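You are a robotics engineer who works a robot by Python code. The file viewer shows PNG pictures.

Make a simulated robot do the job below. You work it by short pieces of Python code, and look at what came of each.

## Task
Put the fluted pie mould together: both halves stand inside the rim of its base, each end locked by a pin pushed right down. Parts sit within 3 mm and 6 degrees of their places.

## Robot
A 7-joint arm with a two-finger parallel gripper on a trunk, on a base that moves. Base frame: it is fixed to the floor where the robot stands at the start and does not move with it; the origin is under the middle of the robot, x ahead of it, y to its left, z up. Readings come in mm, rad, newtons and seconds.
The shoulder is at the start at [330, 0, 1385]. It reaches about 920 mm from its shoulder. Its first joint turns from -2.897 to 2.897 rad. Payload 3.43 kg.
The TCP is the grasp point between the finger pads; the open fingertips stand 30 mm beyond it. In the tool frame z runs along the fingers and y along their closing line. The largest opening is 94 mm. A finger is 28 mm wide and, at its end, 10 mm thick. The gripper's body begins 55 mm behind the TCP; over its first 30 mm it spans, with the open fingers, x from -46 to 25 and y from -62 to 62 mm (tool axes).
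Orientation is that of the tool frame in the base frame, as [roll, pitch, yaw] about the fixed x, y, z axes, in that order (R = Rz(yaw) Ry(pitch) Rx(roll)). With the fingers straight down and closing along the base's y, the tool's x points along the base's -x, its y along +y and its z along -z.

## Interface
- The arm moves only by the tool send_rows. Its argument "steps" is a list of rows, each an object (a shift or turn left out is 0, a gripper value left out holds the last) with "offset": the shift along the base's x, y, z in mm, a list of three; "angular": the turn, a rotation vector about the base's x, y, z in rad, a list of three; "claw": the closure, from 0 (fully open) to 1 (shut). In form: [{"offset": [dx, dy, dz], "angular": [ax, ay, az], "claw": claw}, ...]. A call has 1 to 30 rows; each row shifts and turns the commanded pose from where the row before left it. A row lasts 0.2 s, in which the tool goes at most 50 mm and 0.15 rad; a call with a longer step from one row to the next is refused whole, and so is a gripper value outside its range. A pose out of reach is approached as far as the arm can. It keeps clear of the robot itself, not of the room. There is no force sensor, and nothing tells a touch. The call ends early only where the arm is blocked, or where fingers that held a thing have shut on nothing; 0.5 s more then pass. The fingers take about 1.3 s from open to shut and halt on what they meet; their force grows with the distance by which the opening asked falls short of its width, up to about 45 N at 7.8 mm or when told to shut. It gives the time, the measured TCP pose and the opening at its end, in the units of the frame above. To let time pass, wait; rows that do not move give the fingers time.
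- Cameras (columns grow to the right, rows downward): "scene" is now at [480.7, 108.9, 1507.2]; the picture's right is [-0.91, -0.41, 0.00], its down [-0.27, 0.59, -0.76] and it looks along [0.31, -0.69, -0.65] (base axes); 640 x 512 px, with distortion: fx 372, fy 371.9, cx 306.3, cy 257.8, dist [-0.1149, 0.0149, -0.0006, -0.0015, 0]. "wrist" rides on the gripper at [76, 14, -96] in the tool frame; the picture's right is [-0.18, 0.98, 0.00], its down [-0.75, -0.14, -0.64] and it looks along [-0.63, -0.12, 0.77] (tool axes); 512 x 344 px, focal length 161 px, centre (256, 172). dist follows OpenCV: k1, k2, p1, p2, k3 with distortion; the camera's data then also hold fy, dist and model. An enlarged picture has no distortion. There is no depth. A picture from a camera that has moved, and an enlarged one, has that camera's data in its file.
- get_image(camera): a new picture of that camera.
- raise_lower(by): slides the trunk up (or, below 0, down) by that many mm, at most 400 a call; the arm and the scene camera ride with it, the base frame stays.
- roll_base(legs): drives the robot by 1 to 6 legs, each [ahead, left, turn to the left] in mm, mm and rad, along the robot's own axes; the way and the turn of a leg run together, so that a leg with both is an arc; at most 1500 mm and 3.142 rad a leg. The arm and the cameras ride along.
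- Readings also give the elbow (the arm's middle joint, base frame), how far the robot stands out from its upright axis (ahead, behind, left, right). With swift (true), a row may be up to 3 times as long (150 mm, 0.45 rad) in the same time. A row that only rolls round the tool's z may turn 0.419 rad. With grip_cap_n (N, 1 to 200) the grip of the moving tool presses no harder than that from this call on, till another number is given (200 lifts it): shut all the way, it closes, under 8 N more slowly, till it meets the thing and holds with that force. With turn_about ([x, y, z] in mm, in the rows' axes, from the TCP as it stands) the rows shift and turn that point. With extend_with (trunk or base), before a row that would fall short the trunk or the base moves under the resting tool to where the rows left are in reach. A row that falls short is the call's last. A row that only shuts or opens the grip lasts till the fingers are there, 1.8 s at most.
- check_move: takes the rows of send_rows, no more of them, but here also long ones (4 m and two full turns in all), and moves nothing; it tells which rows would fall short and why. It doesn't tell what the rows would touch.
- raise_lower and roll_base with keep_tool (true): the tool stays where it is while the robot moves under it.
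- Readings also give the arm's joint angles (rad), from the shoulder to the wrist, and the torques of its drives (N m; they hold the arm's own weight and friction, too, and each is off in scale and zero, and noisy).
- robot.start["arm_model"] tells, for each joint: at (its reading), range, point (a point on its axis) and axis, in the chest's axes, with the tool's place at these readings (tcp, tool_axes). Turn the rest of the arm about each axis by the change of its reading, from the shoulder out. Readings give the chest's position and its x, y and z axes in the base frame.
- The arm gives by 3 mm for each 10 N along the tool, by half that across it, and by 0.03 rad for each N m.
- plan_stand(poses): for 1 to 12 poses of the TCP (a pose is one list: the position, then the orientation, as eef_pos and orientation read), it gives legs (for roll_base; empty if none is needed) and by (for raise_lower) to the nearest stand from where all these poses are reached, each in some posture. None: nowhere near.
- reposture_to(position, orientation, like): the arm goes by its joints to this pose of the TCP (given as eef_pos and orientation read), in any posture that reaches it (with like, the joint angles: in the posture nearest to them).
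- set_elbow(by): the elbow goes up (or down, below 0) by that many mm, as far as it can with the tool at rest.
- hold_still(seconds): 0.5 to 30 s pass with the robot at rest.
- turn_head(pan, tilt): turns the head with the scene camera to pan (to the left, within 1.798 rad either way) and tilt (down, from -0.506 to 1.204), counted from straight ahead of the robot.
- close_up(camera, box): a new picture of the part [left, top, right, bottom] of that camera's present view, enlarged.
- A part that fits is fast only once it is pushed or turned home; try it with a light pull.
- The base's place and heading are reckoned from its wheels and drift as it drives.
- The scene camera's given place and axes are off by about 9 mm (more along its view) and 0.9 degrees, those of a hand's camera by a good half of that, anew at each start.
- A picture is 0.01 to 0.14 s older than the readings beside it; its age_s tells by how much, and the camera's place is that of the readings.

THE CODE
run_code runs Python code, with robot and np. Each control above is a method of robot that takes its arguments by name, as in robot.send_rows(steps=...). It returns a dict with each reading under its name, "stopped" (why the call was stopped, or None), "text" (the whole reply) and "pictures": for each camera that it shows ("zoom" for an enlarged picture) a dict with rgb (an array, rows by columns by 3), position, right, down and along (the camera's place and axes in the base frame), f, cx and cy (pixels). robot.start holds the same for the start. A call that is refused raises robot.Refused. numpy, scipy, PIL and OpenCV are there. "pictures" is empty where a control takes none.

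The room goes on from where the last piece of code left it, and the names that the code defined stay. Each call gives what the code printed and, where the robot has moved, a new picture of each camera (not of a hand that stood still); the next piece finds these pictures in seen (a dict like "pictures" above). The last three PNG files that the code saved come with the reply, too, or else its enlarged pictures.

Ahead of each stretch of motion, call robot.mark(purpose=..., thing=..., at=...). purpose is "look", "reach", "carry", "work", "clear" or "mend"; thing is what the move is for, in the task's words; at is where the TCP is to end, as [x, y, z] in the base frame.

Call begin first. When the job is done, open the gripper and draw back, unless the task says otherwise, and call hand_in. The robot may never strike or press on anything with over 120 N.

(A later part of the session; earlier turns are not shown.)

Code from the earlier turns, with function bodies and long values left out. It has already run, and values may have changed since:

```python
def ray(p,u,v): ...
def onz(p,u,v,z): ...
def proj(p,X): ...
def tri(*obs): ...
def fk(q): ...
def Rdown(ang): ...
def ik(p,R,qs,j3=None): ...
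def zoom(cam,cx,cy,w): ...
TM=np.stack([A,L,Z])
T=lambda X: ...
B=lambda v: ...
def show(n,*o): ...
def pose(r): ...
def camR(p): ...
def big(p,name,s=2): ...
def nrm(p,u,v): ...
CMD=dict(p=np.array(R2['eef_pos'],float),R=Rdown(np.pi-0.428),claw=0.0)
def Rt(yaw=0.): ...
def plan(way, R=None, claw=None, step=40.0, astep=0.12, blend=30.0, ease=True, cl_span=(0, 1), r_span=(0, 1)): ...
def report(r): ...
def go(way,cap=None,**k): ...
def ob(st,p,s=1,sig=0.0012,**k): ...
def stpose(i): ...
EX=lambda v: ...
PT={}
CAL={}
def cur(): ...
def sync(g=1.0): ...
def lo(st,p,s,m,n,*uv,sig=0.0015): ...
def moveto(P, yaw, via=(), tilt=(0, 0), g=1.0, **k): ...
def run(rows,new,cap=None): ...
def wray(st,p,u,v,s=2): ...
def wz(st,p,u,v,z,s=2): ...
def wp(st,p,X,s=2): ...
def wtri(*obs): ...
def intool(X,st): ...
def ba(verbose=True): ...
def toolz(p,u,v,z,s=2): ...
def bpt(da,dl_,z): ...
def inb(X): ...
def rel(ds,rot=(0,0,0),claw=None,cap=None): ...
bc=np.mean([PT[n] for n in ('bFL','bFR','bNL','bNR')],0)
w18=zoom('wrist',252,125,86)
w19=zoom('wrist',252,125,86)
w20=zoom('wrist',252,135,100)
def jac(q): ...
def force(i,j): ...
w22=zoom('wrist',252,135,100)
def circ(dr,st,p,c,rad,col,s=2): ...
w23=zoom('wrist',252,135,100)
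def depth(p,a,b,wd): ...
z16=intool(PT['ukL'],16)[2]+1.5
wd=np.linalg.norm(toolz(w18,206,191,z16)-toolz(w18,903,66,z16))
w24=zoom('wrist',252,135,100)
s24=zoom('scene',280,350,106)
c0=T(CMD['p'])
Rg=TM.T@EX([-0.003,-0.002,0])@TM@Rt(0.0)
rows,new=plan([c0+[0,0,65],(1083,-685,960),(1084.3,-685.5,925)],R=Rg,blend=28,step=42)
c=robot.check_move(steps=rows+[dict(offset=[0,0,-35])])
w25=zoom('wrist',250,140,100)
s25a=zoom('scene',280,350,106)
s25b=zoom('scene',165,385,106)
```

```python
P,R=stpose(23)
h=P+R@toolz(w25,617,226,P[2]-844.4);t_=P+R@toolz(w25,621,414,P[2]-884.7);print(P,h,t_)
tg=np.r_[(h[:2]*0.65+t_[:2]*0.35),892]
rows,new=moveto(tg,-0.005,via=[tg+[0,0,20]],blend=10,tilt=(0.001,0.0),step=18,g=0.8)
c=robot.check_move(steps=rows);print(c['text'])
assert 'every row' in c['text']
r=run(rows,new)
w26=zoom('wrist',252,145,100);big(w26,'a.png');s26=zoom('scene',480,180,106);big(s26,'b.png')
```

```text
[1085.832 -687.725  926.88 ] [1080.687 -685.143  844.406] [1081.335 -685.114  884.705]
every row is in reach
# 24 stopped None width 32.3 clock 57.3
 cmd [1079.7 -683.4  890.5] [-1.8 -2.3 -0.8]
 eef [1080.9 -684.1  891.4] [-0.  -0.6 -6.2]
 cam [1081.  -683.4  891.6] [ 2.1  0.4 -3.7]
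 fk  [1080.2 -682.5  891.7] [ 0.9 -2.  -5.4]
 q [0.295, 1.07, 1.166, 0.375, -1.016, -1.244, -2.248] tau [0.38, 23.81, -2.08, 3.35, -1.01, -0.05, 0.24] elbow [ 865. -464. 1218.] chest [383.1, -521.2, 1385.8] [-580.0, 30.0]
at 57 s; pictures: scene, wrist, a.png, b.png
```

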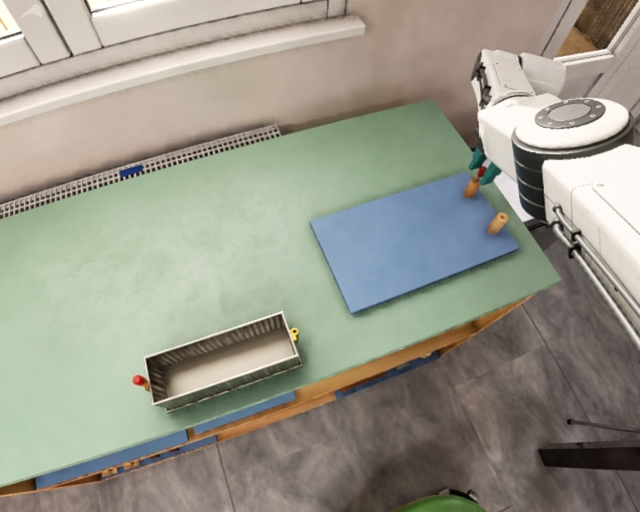

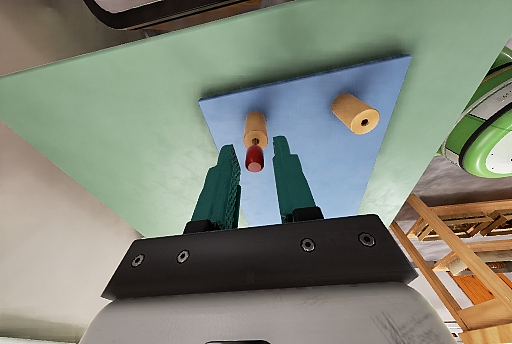

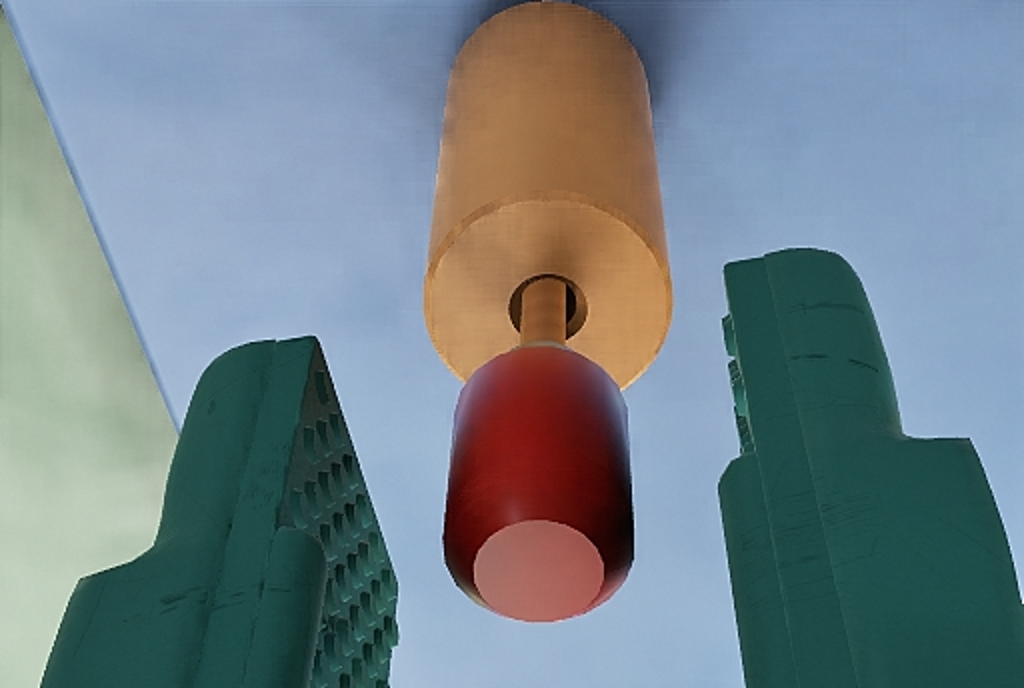

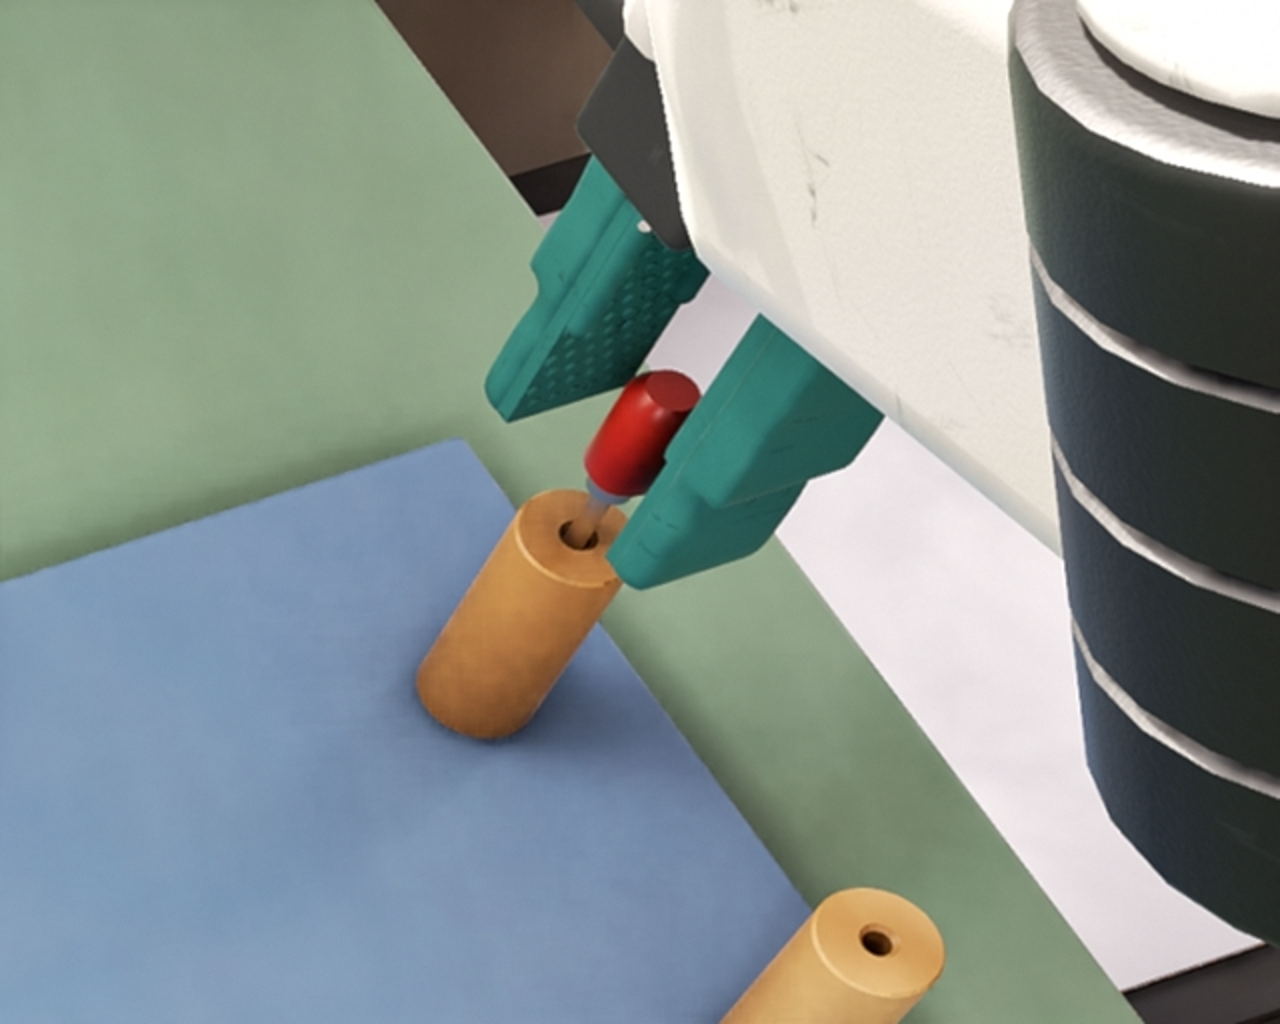

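```python
r=run([dict(claw=1.0)],dict(claw=1.0))
w27=zoom('wrist',252,135,100)
assert 11<r['gripper_width']<16
c0=T(CMD['p'])
robot.mark(purpose='carry',thing='second pin',at=list(B((905.9,-202.4,965))))
up=[dict(offset=[0,0,z]) for z in (6.,12.,16.,20.)];CMD['p']=CMD['p']+[0,0,54]
Rg=TM.T@EX([-0.003,-0.001,0])@TM@Rt(-0.004)
rows,new=plan([c0+[0,0,105],(907.5,-215,998),(907,-204.5,974)],R=Rg,blend=30,step=42)
c=robot.check_move(steps=up+rows);print(len(rows),c['text'])
assert 'every row' in c['text']
r=run(up+rows,new)
w28=zoom('wrist',252,125,86);big(w28,'a.png');s28=zoom('scene',290,330,106);big(s28,'b.png',1)
```

```text
# 25 stopped None width 13.0 clock 58.3
 cmd [1079.7 -683.4  890.5] [-1.8 -2.3 -0.8]
 eef [1080.4 -684.   891.5] [-0.  -0.6 -6.2]
 cam [1080.5 -683.3  891.6] [ 2.   0.5 -3.8]
 fk  [1079.9 -681.5  891.4] [ 0.7 -0.8 -4. ]
 q [0.29, 1.068, 1.168, 0.382, -1.016, -1.246, -2.251] tau [-0.01, 23.72, -1.58, 4.0, -0.96, -0.12, 0.23] elbow [ 863. -463. 1219.] chest [383.1, -521.2, 1385.8] [-580.0, 30.0]
16 every row is in reach
# 26 stopped None width 13.0 clock 62.8
 cmd [ 907.  -204.5  974. ] [-3. -1. -4.]
 eef [ 907.2 -203.6  975.7] [-0.  -0.6 -6.2]
 cam [ 906.9 -205.4  975.9] [ 2.1 -1.  -3.6]
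 fk  [ 907.5 -204.2  976.8] [-0.4 -2.1 -6.6]
 q [-1.45, 1.108, 1.789, 1.904, -1.063, -1.532, -2.103] tau [0.3, 13.58, -6.31, 4.31, -0.94, -0.24, 0.15] elbow [ 643.   -7. 1211.] chest [382.9, -522.4, 1384.9] [-580.0, 30.0]
at 63 s; pictures: scene, wrist, a.png, b.png
```

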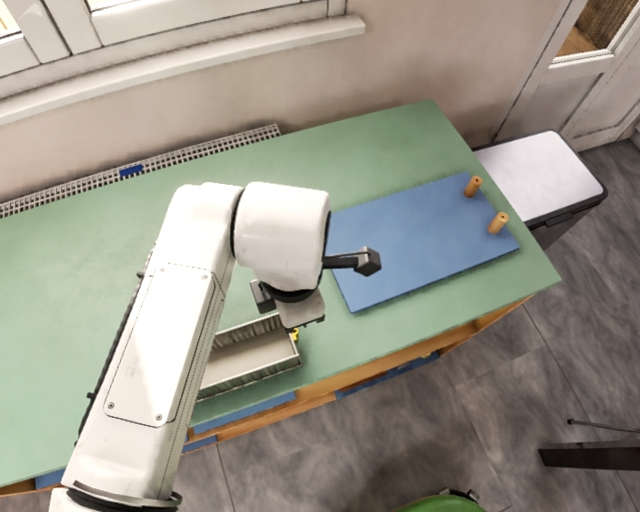

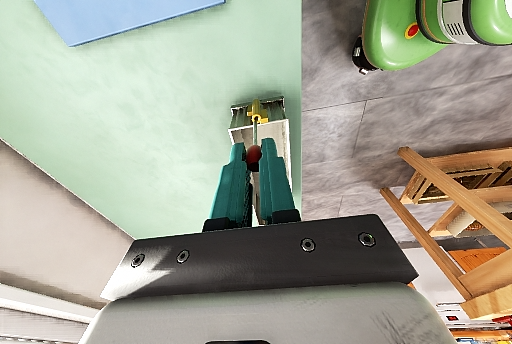

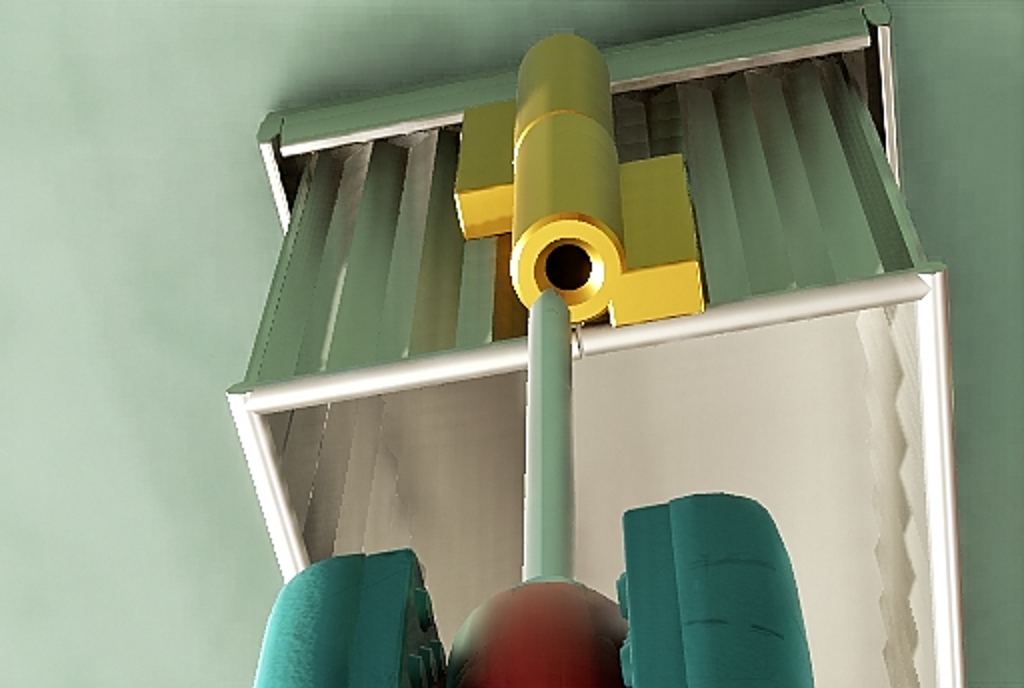

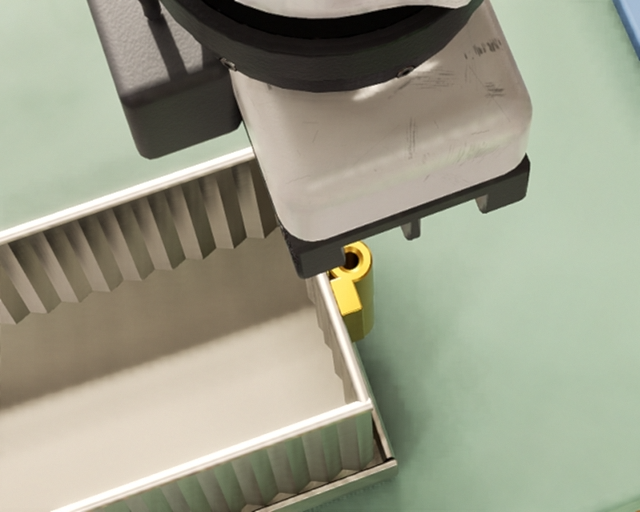

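```python
ztip=97.1-(892.1-stpose(25)[0][2]);tip2=toolz(w28,550,294,ztip)
zk=depth(w28,(243,404),(935,287),77.4)-1.5;P,R=stpose(26);print(zk,P[2]-865.7)
zk=(zk+P[2]-865.7)/2
h=toolz(w28,568,271,zk);d=R@(h-tip2);print(tip2,h,d,'head',toolz(w26,538,570,6.9))
assert np.linalg.norm(d[:2])<5
r=rel([(d[0]*0.5,d[1]*0.5,(d[2]+2)*0.5),(d[0]*0.4,d[1]*0.45,(d[2]+2)*0.5)])
w29=zoom('wrist',252,125,86);big(w29,'a.png')
```

```text
108.38198750462013 110.59324597106593
[ 1.731 -0.113 96.396] [ -1.441   1.23  109.488] [ -1.309   3.187 -13.092] head [ 1.586 -0.604  6.9  ]
# 27 stopped None width 13.0 clock 63.7
 cmd [ 905.8 -201.5  962.9] [-3. -1. -4.]
 eef [ 905.7 -202.1  965.6] [-0.  -0.6 -6.2]
 cam [ 904.4 -202.4  965.5] [ 2.2  1.1 -4. ]
 fk  [ 905.  -200.6  966.4] [ 0.  -0.8 -4.9]
 q [-1.464, 1.096, 1.806, 1.89, -1.047, -1.517, -2.087] tau [0.59, 13.12, -6.11, 3.75, -1.02, -0.03, 0.24] elbow [ 639.  -12. 1207.] chest [382.9, -522.4, 1384.9] [-580.0, 30.0]
at 64 s; pictures: scene, wrist, a.png
```

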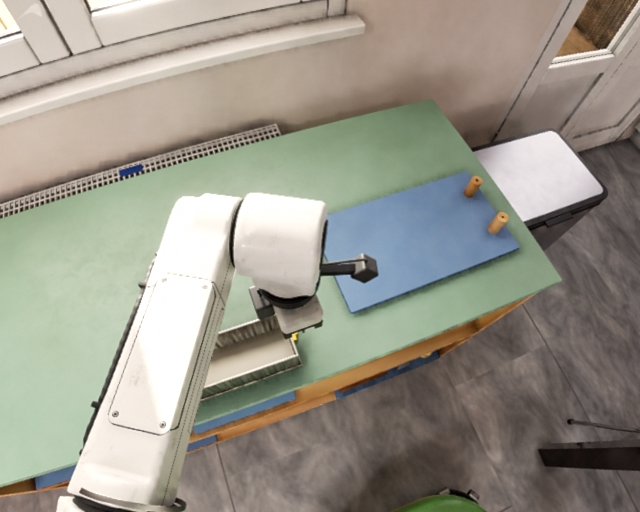

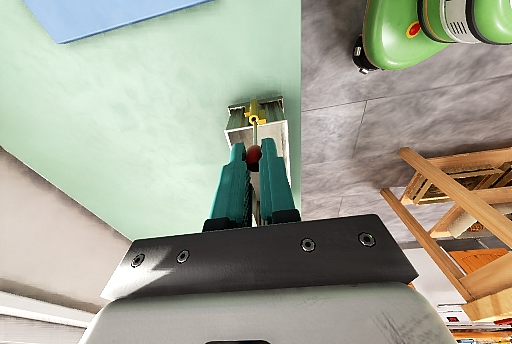

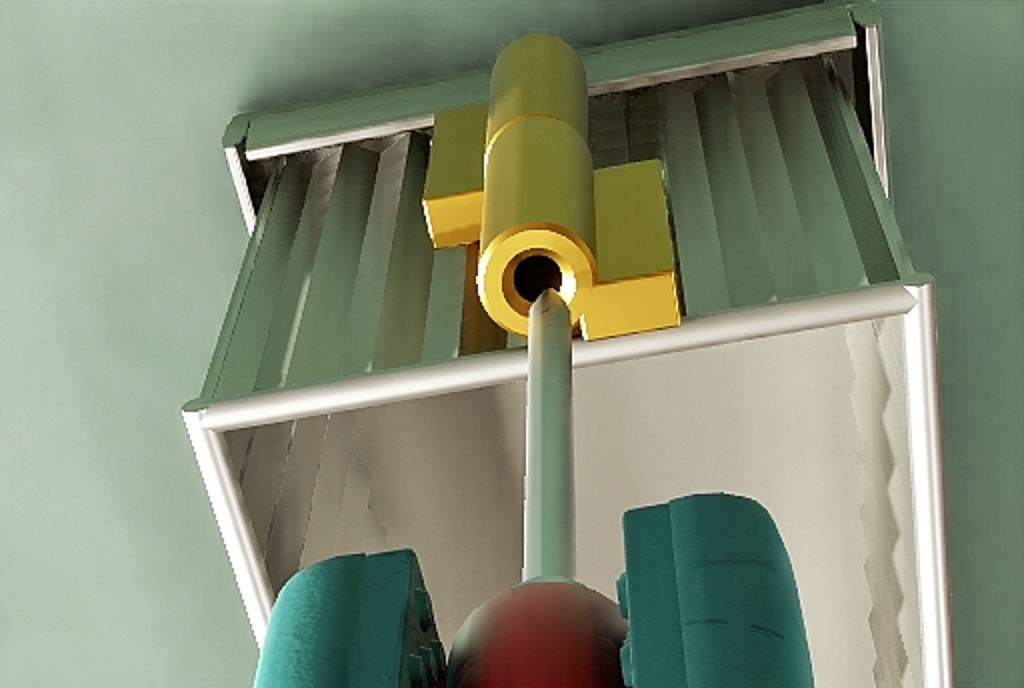

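```python
P,R=stpose(27);zk=depth(w29,(198,423),(922,301),77.4)-1.5;print(zk,P[2]-865.7);zk=(zk+P[2]-865.7)/2
h=toolz(w29,537,282,zk);d=R@(h-tip2);print(h,d)
assert np.linalg.norm(d[:2])<2.5
robot.mark(purpose='work',thing='second pin',at=list(B((906,-201,899))))
r=rel([(d[0]*0.6,d[1]*0.8,-1.5),(0,0,-4.5),(0,0,-8),(0,0,-9),(0,0,-8),(0,0,-6),(0,0,-6),(0,0,-6)])
w30=zoom('wrist',252,135,100);big(w30,'a.png');print(force(28,27))
```

```text
98.06597800791471 100.33105973202044
[ 2.088 -1.397 99.199] [ 1.282 -0.361 -2.803]
# 28 stopped None width 13.0 clock 65.7
 cmd [ 906.6 -201.8  913.9] [-3. -1. -4.]
 eef [ 907.5 -201.2  914.9] [-0.  -0.6 -6.2]
 cam [ 906.5 -202.6  913.2] [-1.1  0.5 -4.9]
 fk  [ 907.6 -200.4  914.5] [ 0.2 -1.2 -5.5]
 q [-1.459, 1.035, 1.873, 1.785, -0.977, -1.428, -2.042] tau [-0.14, 12.7, -5.75, 4.28, -0.86, -0.06, 0.2] elbow [ 638.  -24. 1188.] chest [383.7, -522.6, 1385.7] [-580.0, 30.0]
[-1.679 -0.224  0.559]
at 66 s; pictures: scene, wrist, a.png
```

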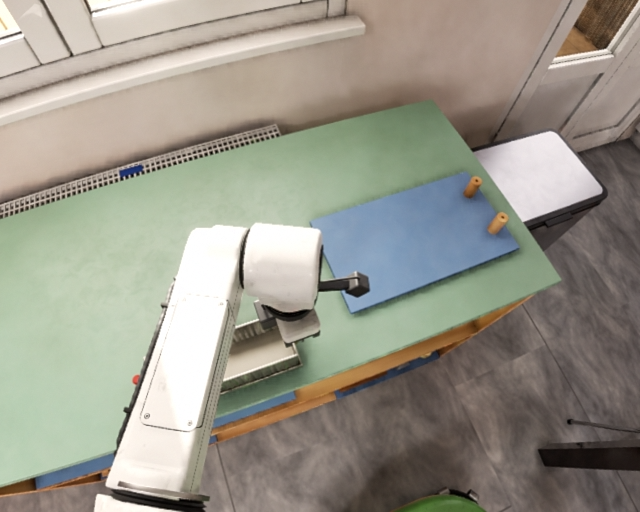

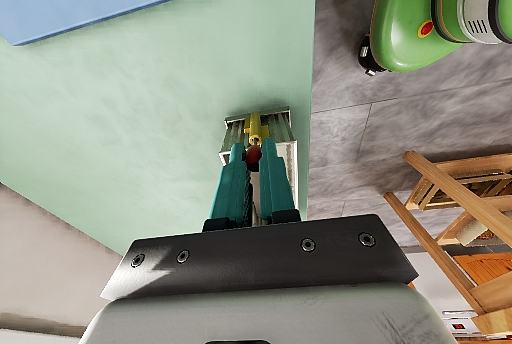

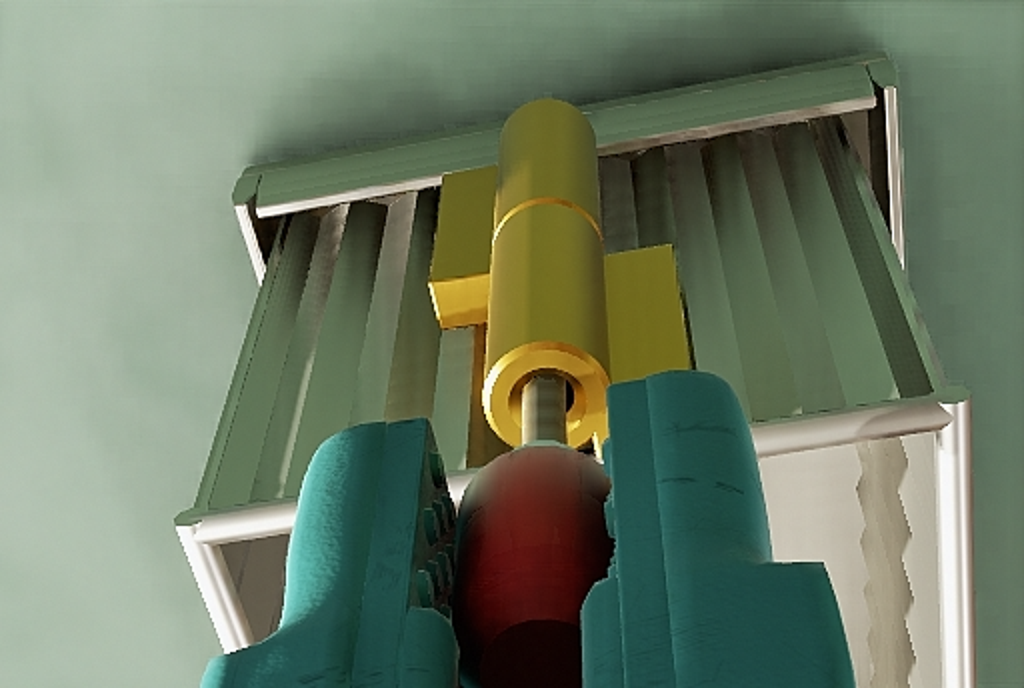

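```python
r=rel([(-0.3,0,-4),(-0.1,0,-5),(0,0,-4.5),(0,0,-3),(0,0,-2)])
w31=zoom('wrist',252,135,100);big(w31,'a.png');print(force(29,28))
```

```text
# 29 stopped None width 13.0 clock 66.8
 cmd [ 906.2 -201.8  895.4] [-3. -1. -4.]
 eef [ 907.3 -201.   900.7] [-0.  -0.6 -6.2]
 cam [ 907.2 -202.5  899.4] [-0.3  1.6 -3.3]
 fk  [ 907.6 -202.1  899.8] [-2.1 -2.3 -4.9]
 q [-1.459, 1.012, 1.888, 1.756, -0.956, -1.405, -2.03] tau [0.78, 10.82, -3.56, 2.66, -0.36, 0.14, 0.27] elbow [ 635.  -29. 1181.] chest [383.4, -522.5, 1386.0] [-580.0, 30.0]
[ 1.841 -0.999 -9.523]
at 67 s; pictures: scene, wrist, a.png
```

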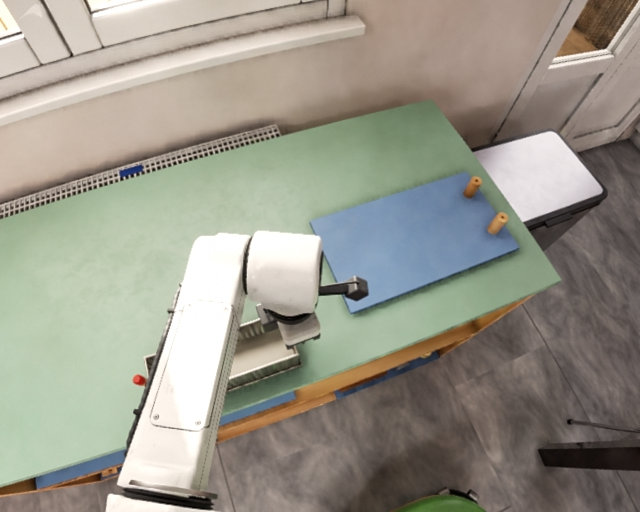

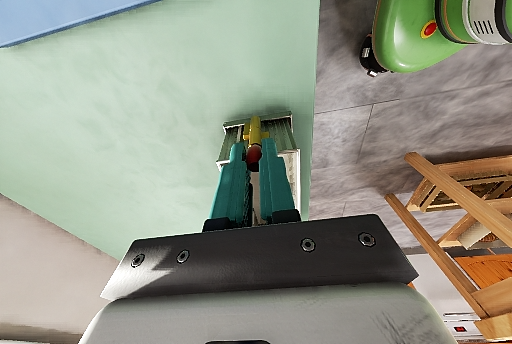

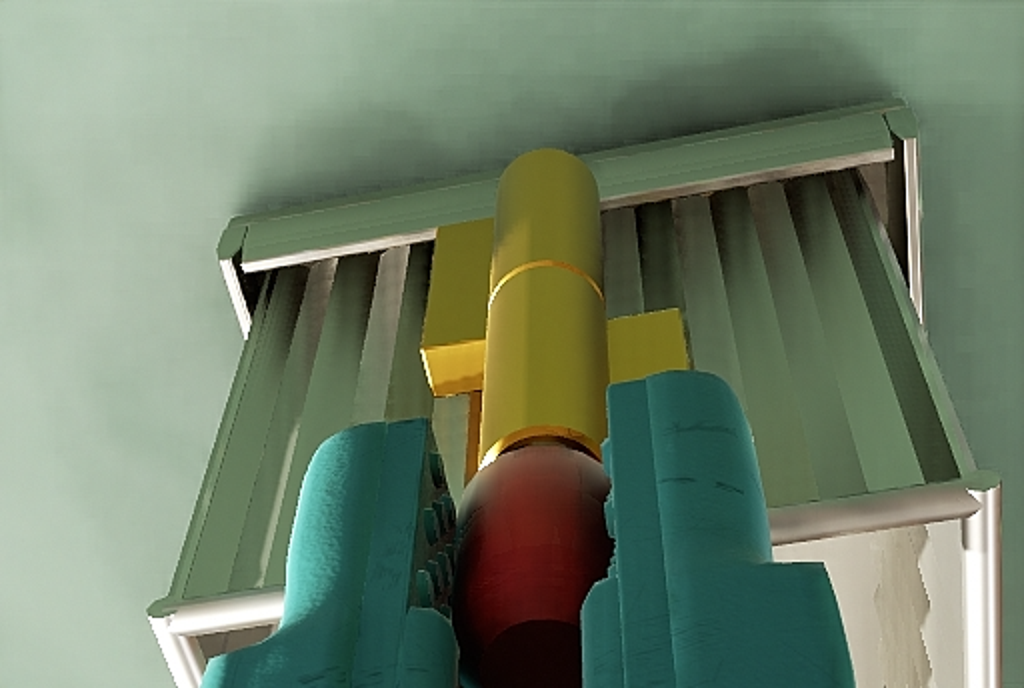

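```python
end=np.array([900,-540,1030.])
robot.mark(purpose='clear',thing='second pin and the finished mould',at=list(B(end)))
r=robot.send_rows(steps=[dict(offset=[0,0,2.8]),dict(claw=0.6)]);CMD['claw']=0.6;CMD['p']=CMD['p']+[0,0,2.8]
c0=T(CMD['p'])
rows,new=plan([c0+[0,0,85],end],blend=35,step=40,claw=0.0,cl_span=(0.15,0.9))
r=run(rows,new)
sfa=zoom('scene',280,345,106);big(sfa,'a.png');sfb=zoom('scene',165,385,106);big(sfb,'b.png');wf=zoom('wrist',250,215,86);big(wf,'c.png')
```

```text
# 30 stopped None width 94.0 clock 71.3
 cmd [ 900. -540. 1030.] [-3. -1. -4.]
 eef [ 902.8 -540.3 1031.5] [ 5.  -4.6 -2.2]
 cam [ 902.4 -541.1 1030.1] [ 4.3 -1.3 -3. ]
 fk  [ 902.3 -539.  1032. ] [ 4.1 -4.4 -1.3]
 q [-0.508, 0.955, 1.478, 1.885, -0.991, -1.827, -2.864] tau [-0.1, 13.35, -5.65, 4.35, -0.89, -0.16, 0.14] elbow [ 843. -220. 1172.] chest [383.7, -522.7, 1385.9] [-580.0, 30.0]
at 71 s; pictures: scene, wrist, a.png, b.png, c.png
```

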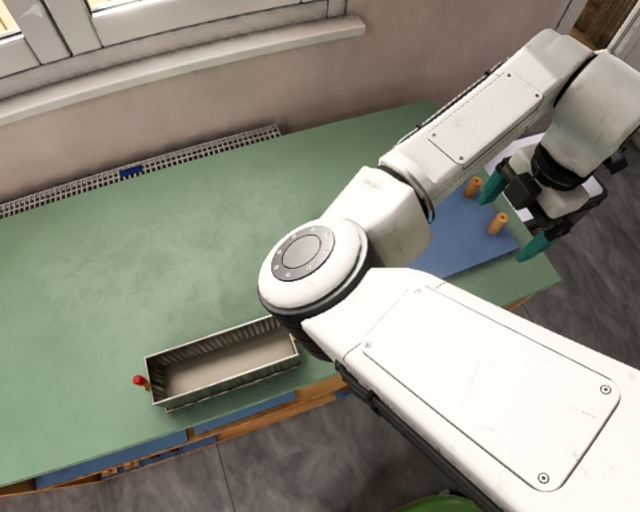

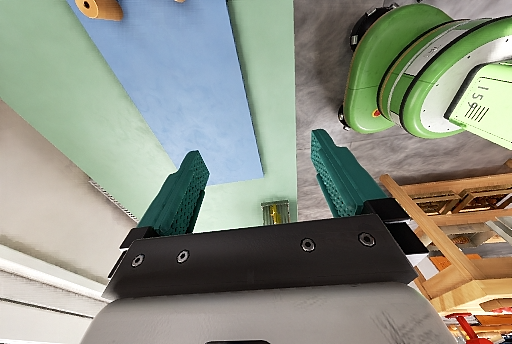

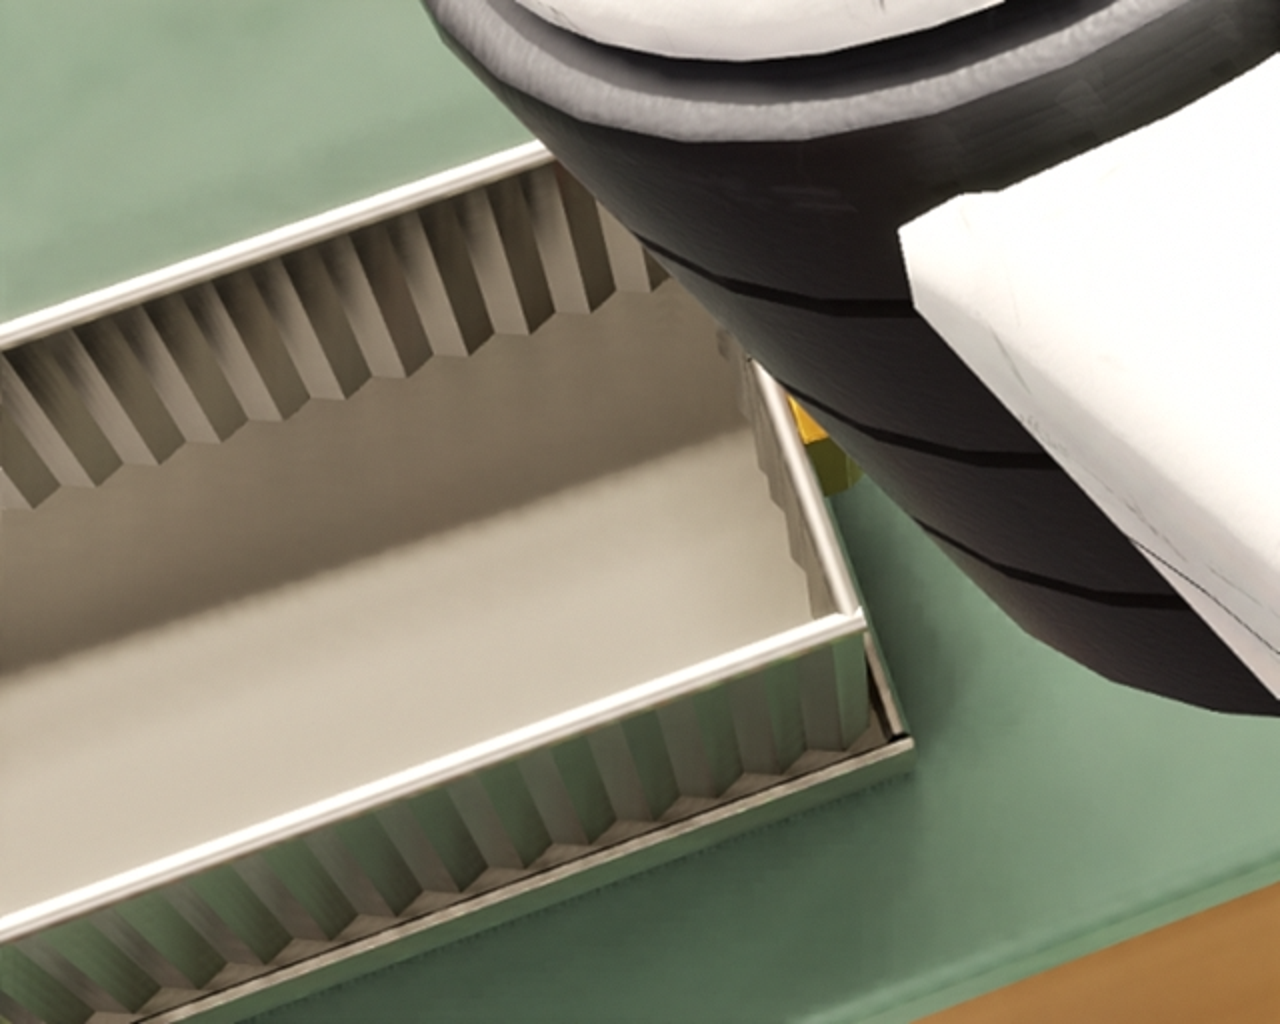

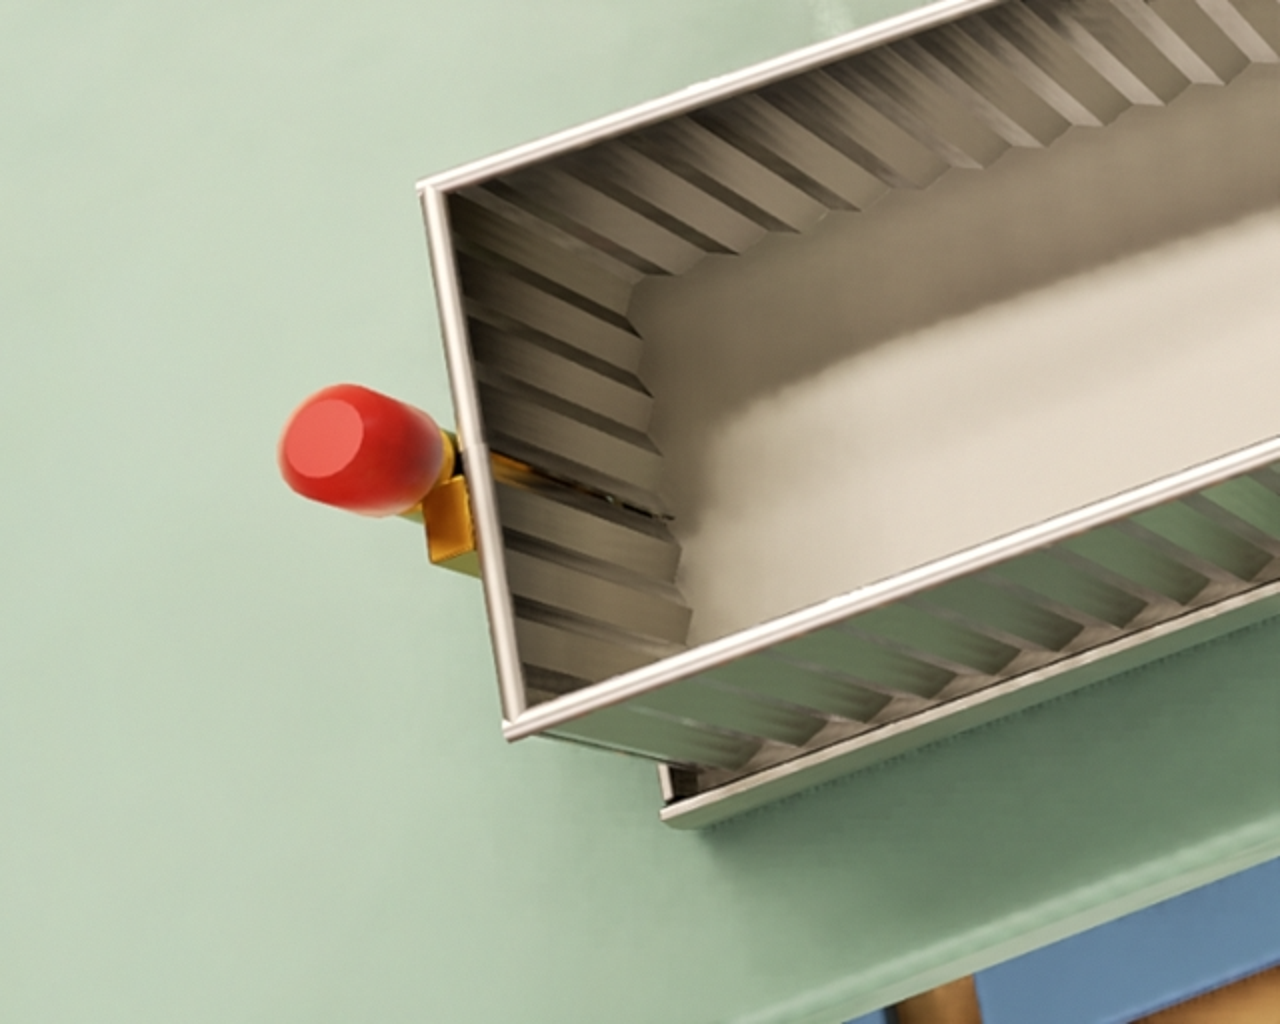

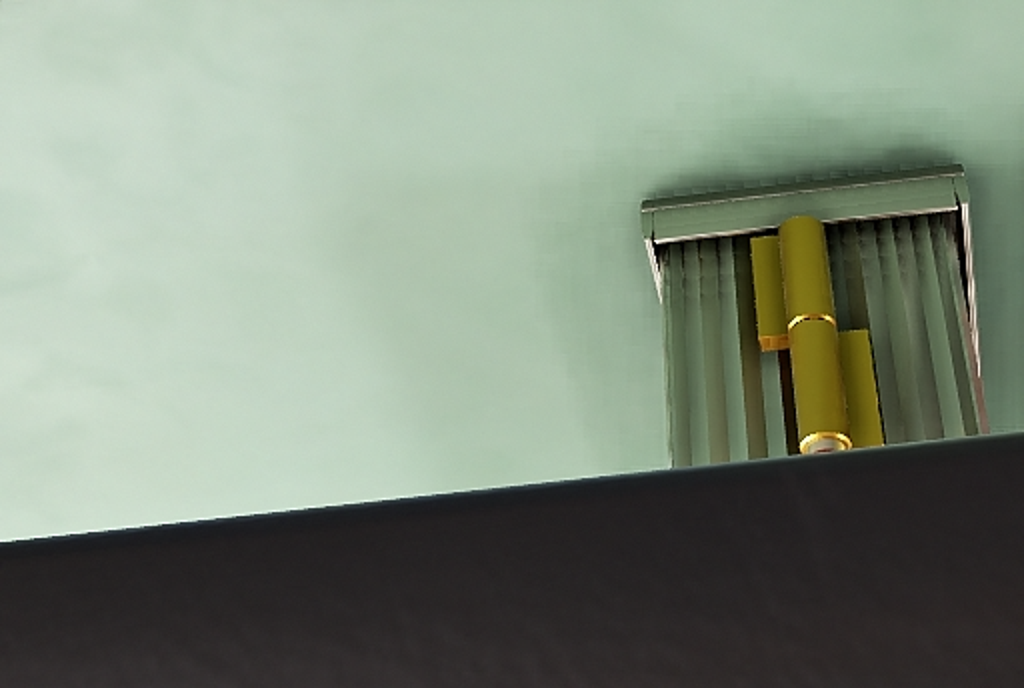

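```python
wg=zoom('wrist',276,215,44);big(wg,'a.png')
NR=wz('s',sfa,910,741,794.6);NL=wz('s',sfb,661,815,794.6);u=(NL-NR)/np.linalg.norm(NL-NR);v=np.array([u[1],-u[0],0]);c=(NR+NL)/2+43.05*v
print('base centre',c,'was',bc)
for n,X in dict(nearR=wz('s',sfa,853,621,864.2),nearL=wz('s',sfb,517,728,864.2),farL=wz('s',sfb,431,184,864.2),pinL=wz('s',sfb,325,438,892)).items(): print(n,round((X-c)@v,1),round((X-c)@u,1))
```

```text
base centre [908.591 -75.77  794.6  ] was [907.986 -75.435 794.86 ]
nearR -38.2 -118.2
nearL -38.1 118.8
farL 39.1 118.7
pinL 0.9 127.6
at 71 s; pictures: a.png
```

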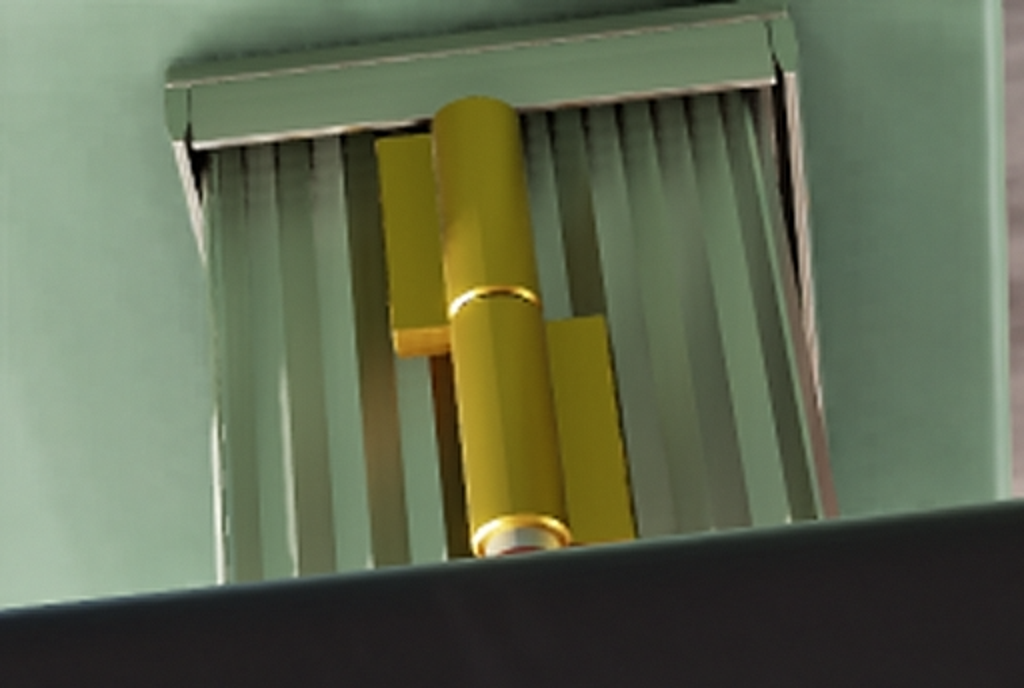

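Request:
hand_in()

```text
Handed in.
```

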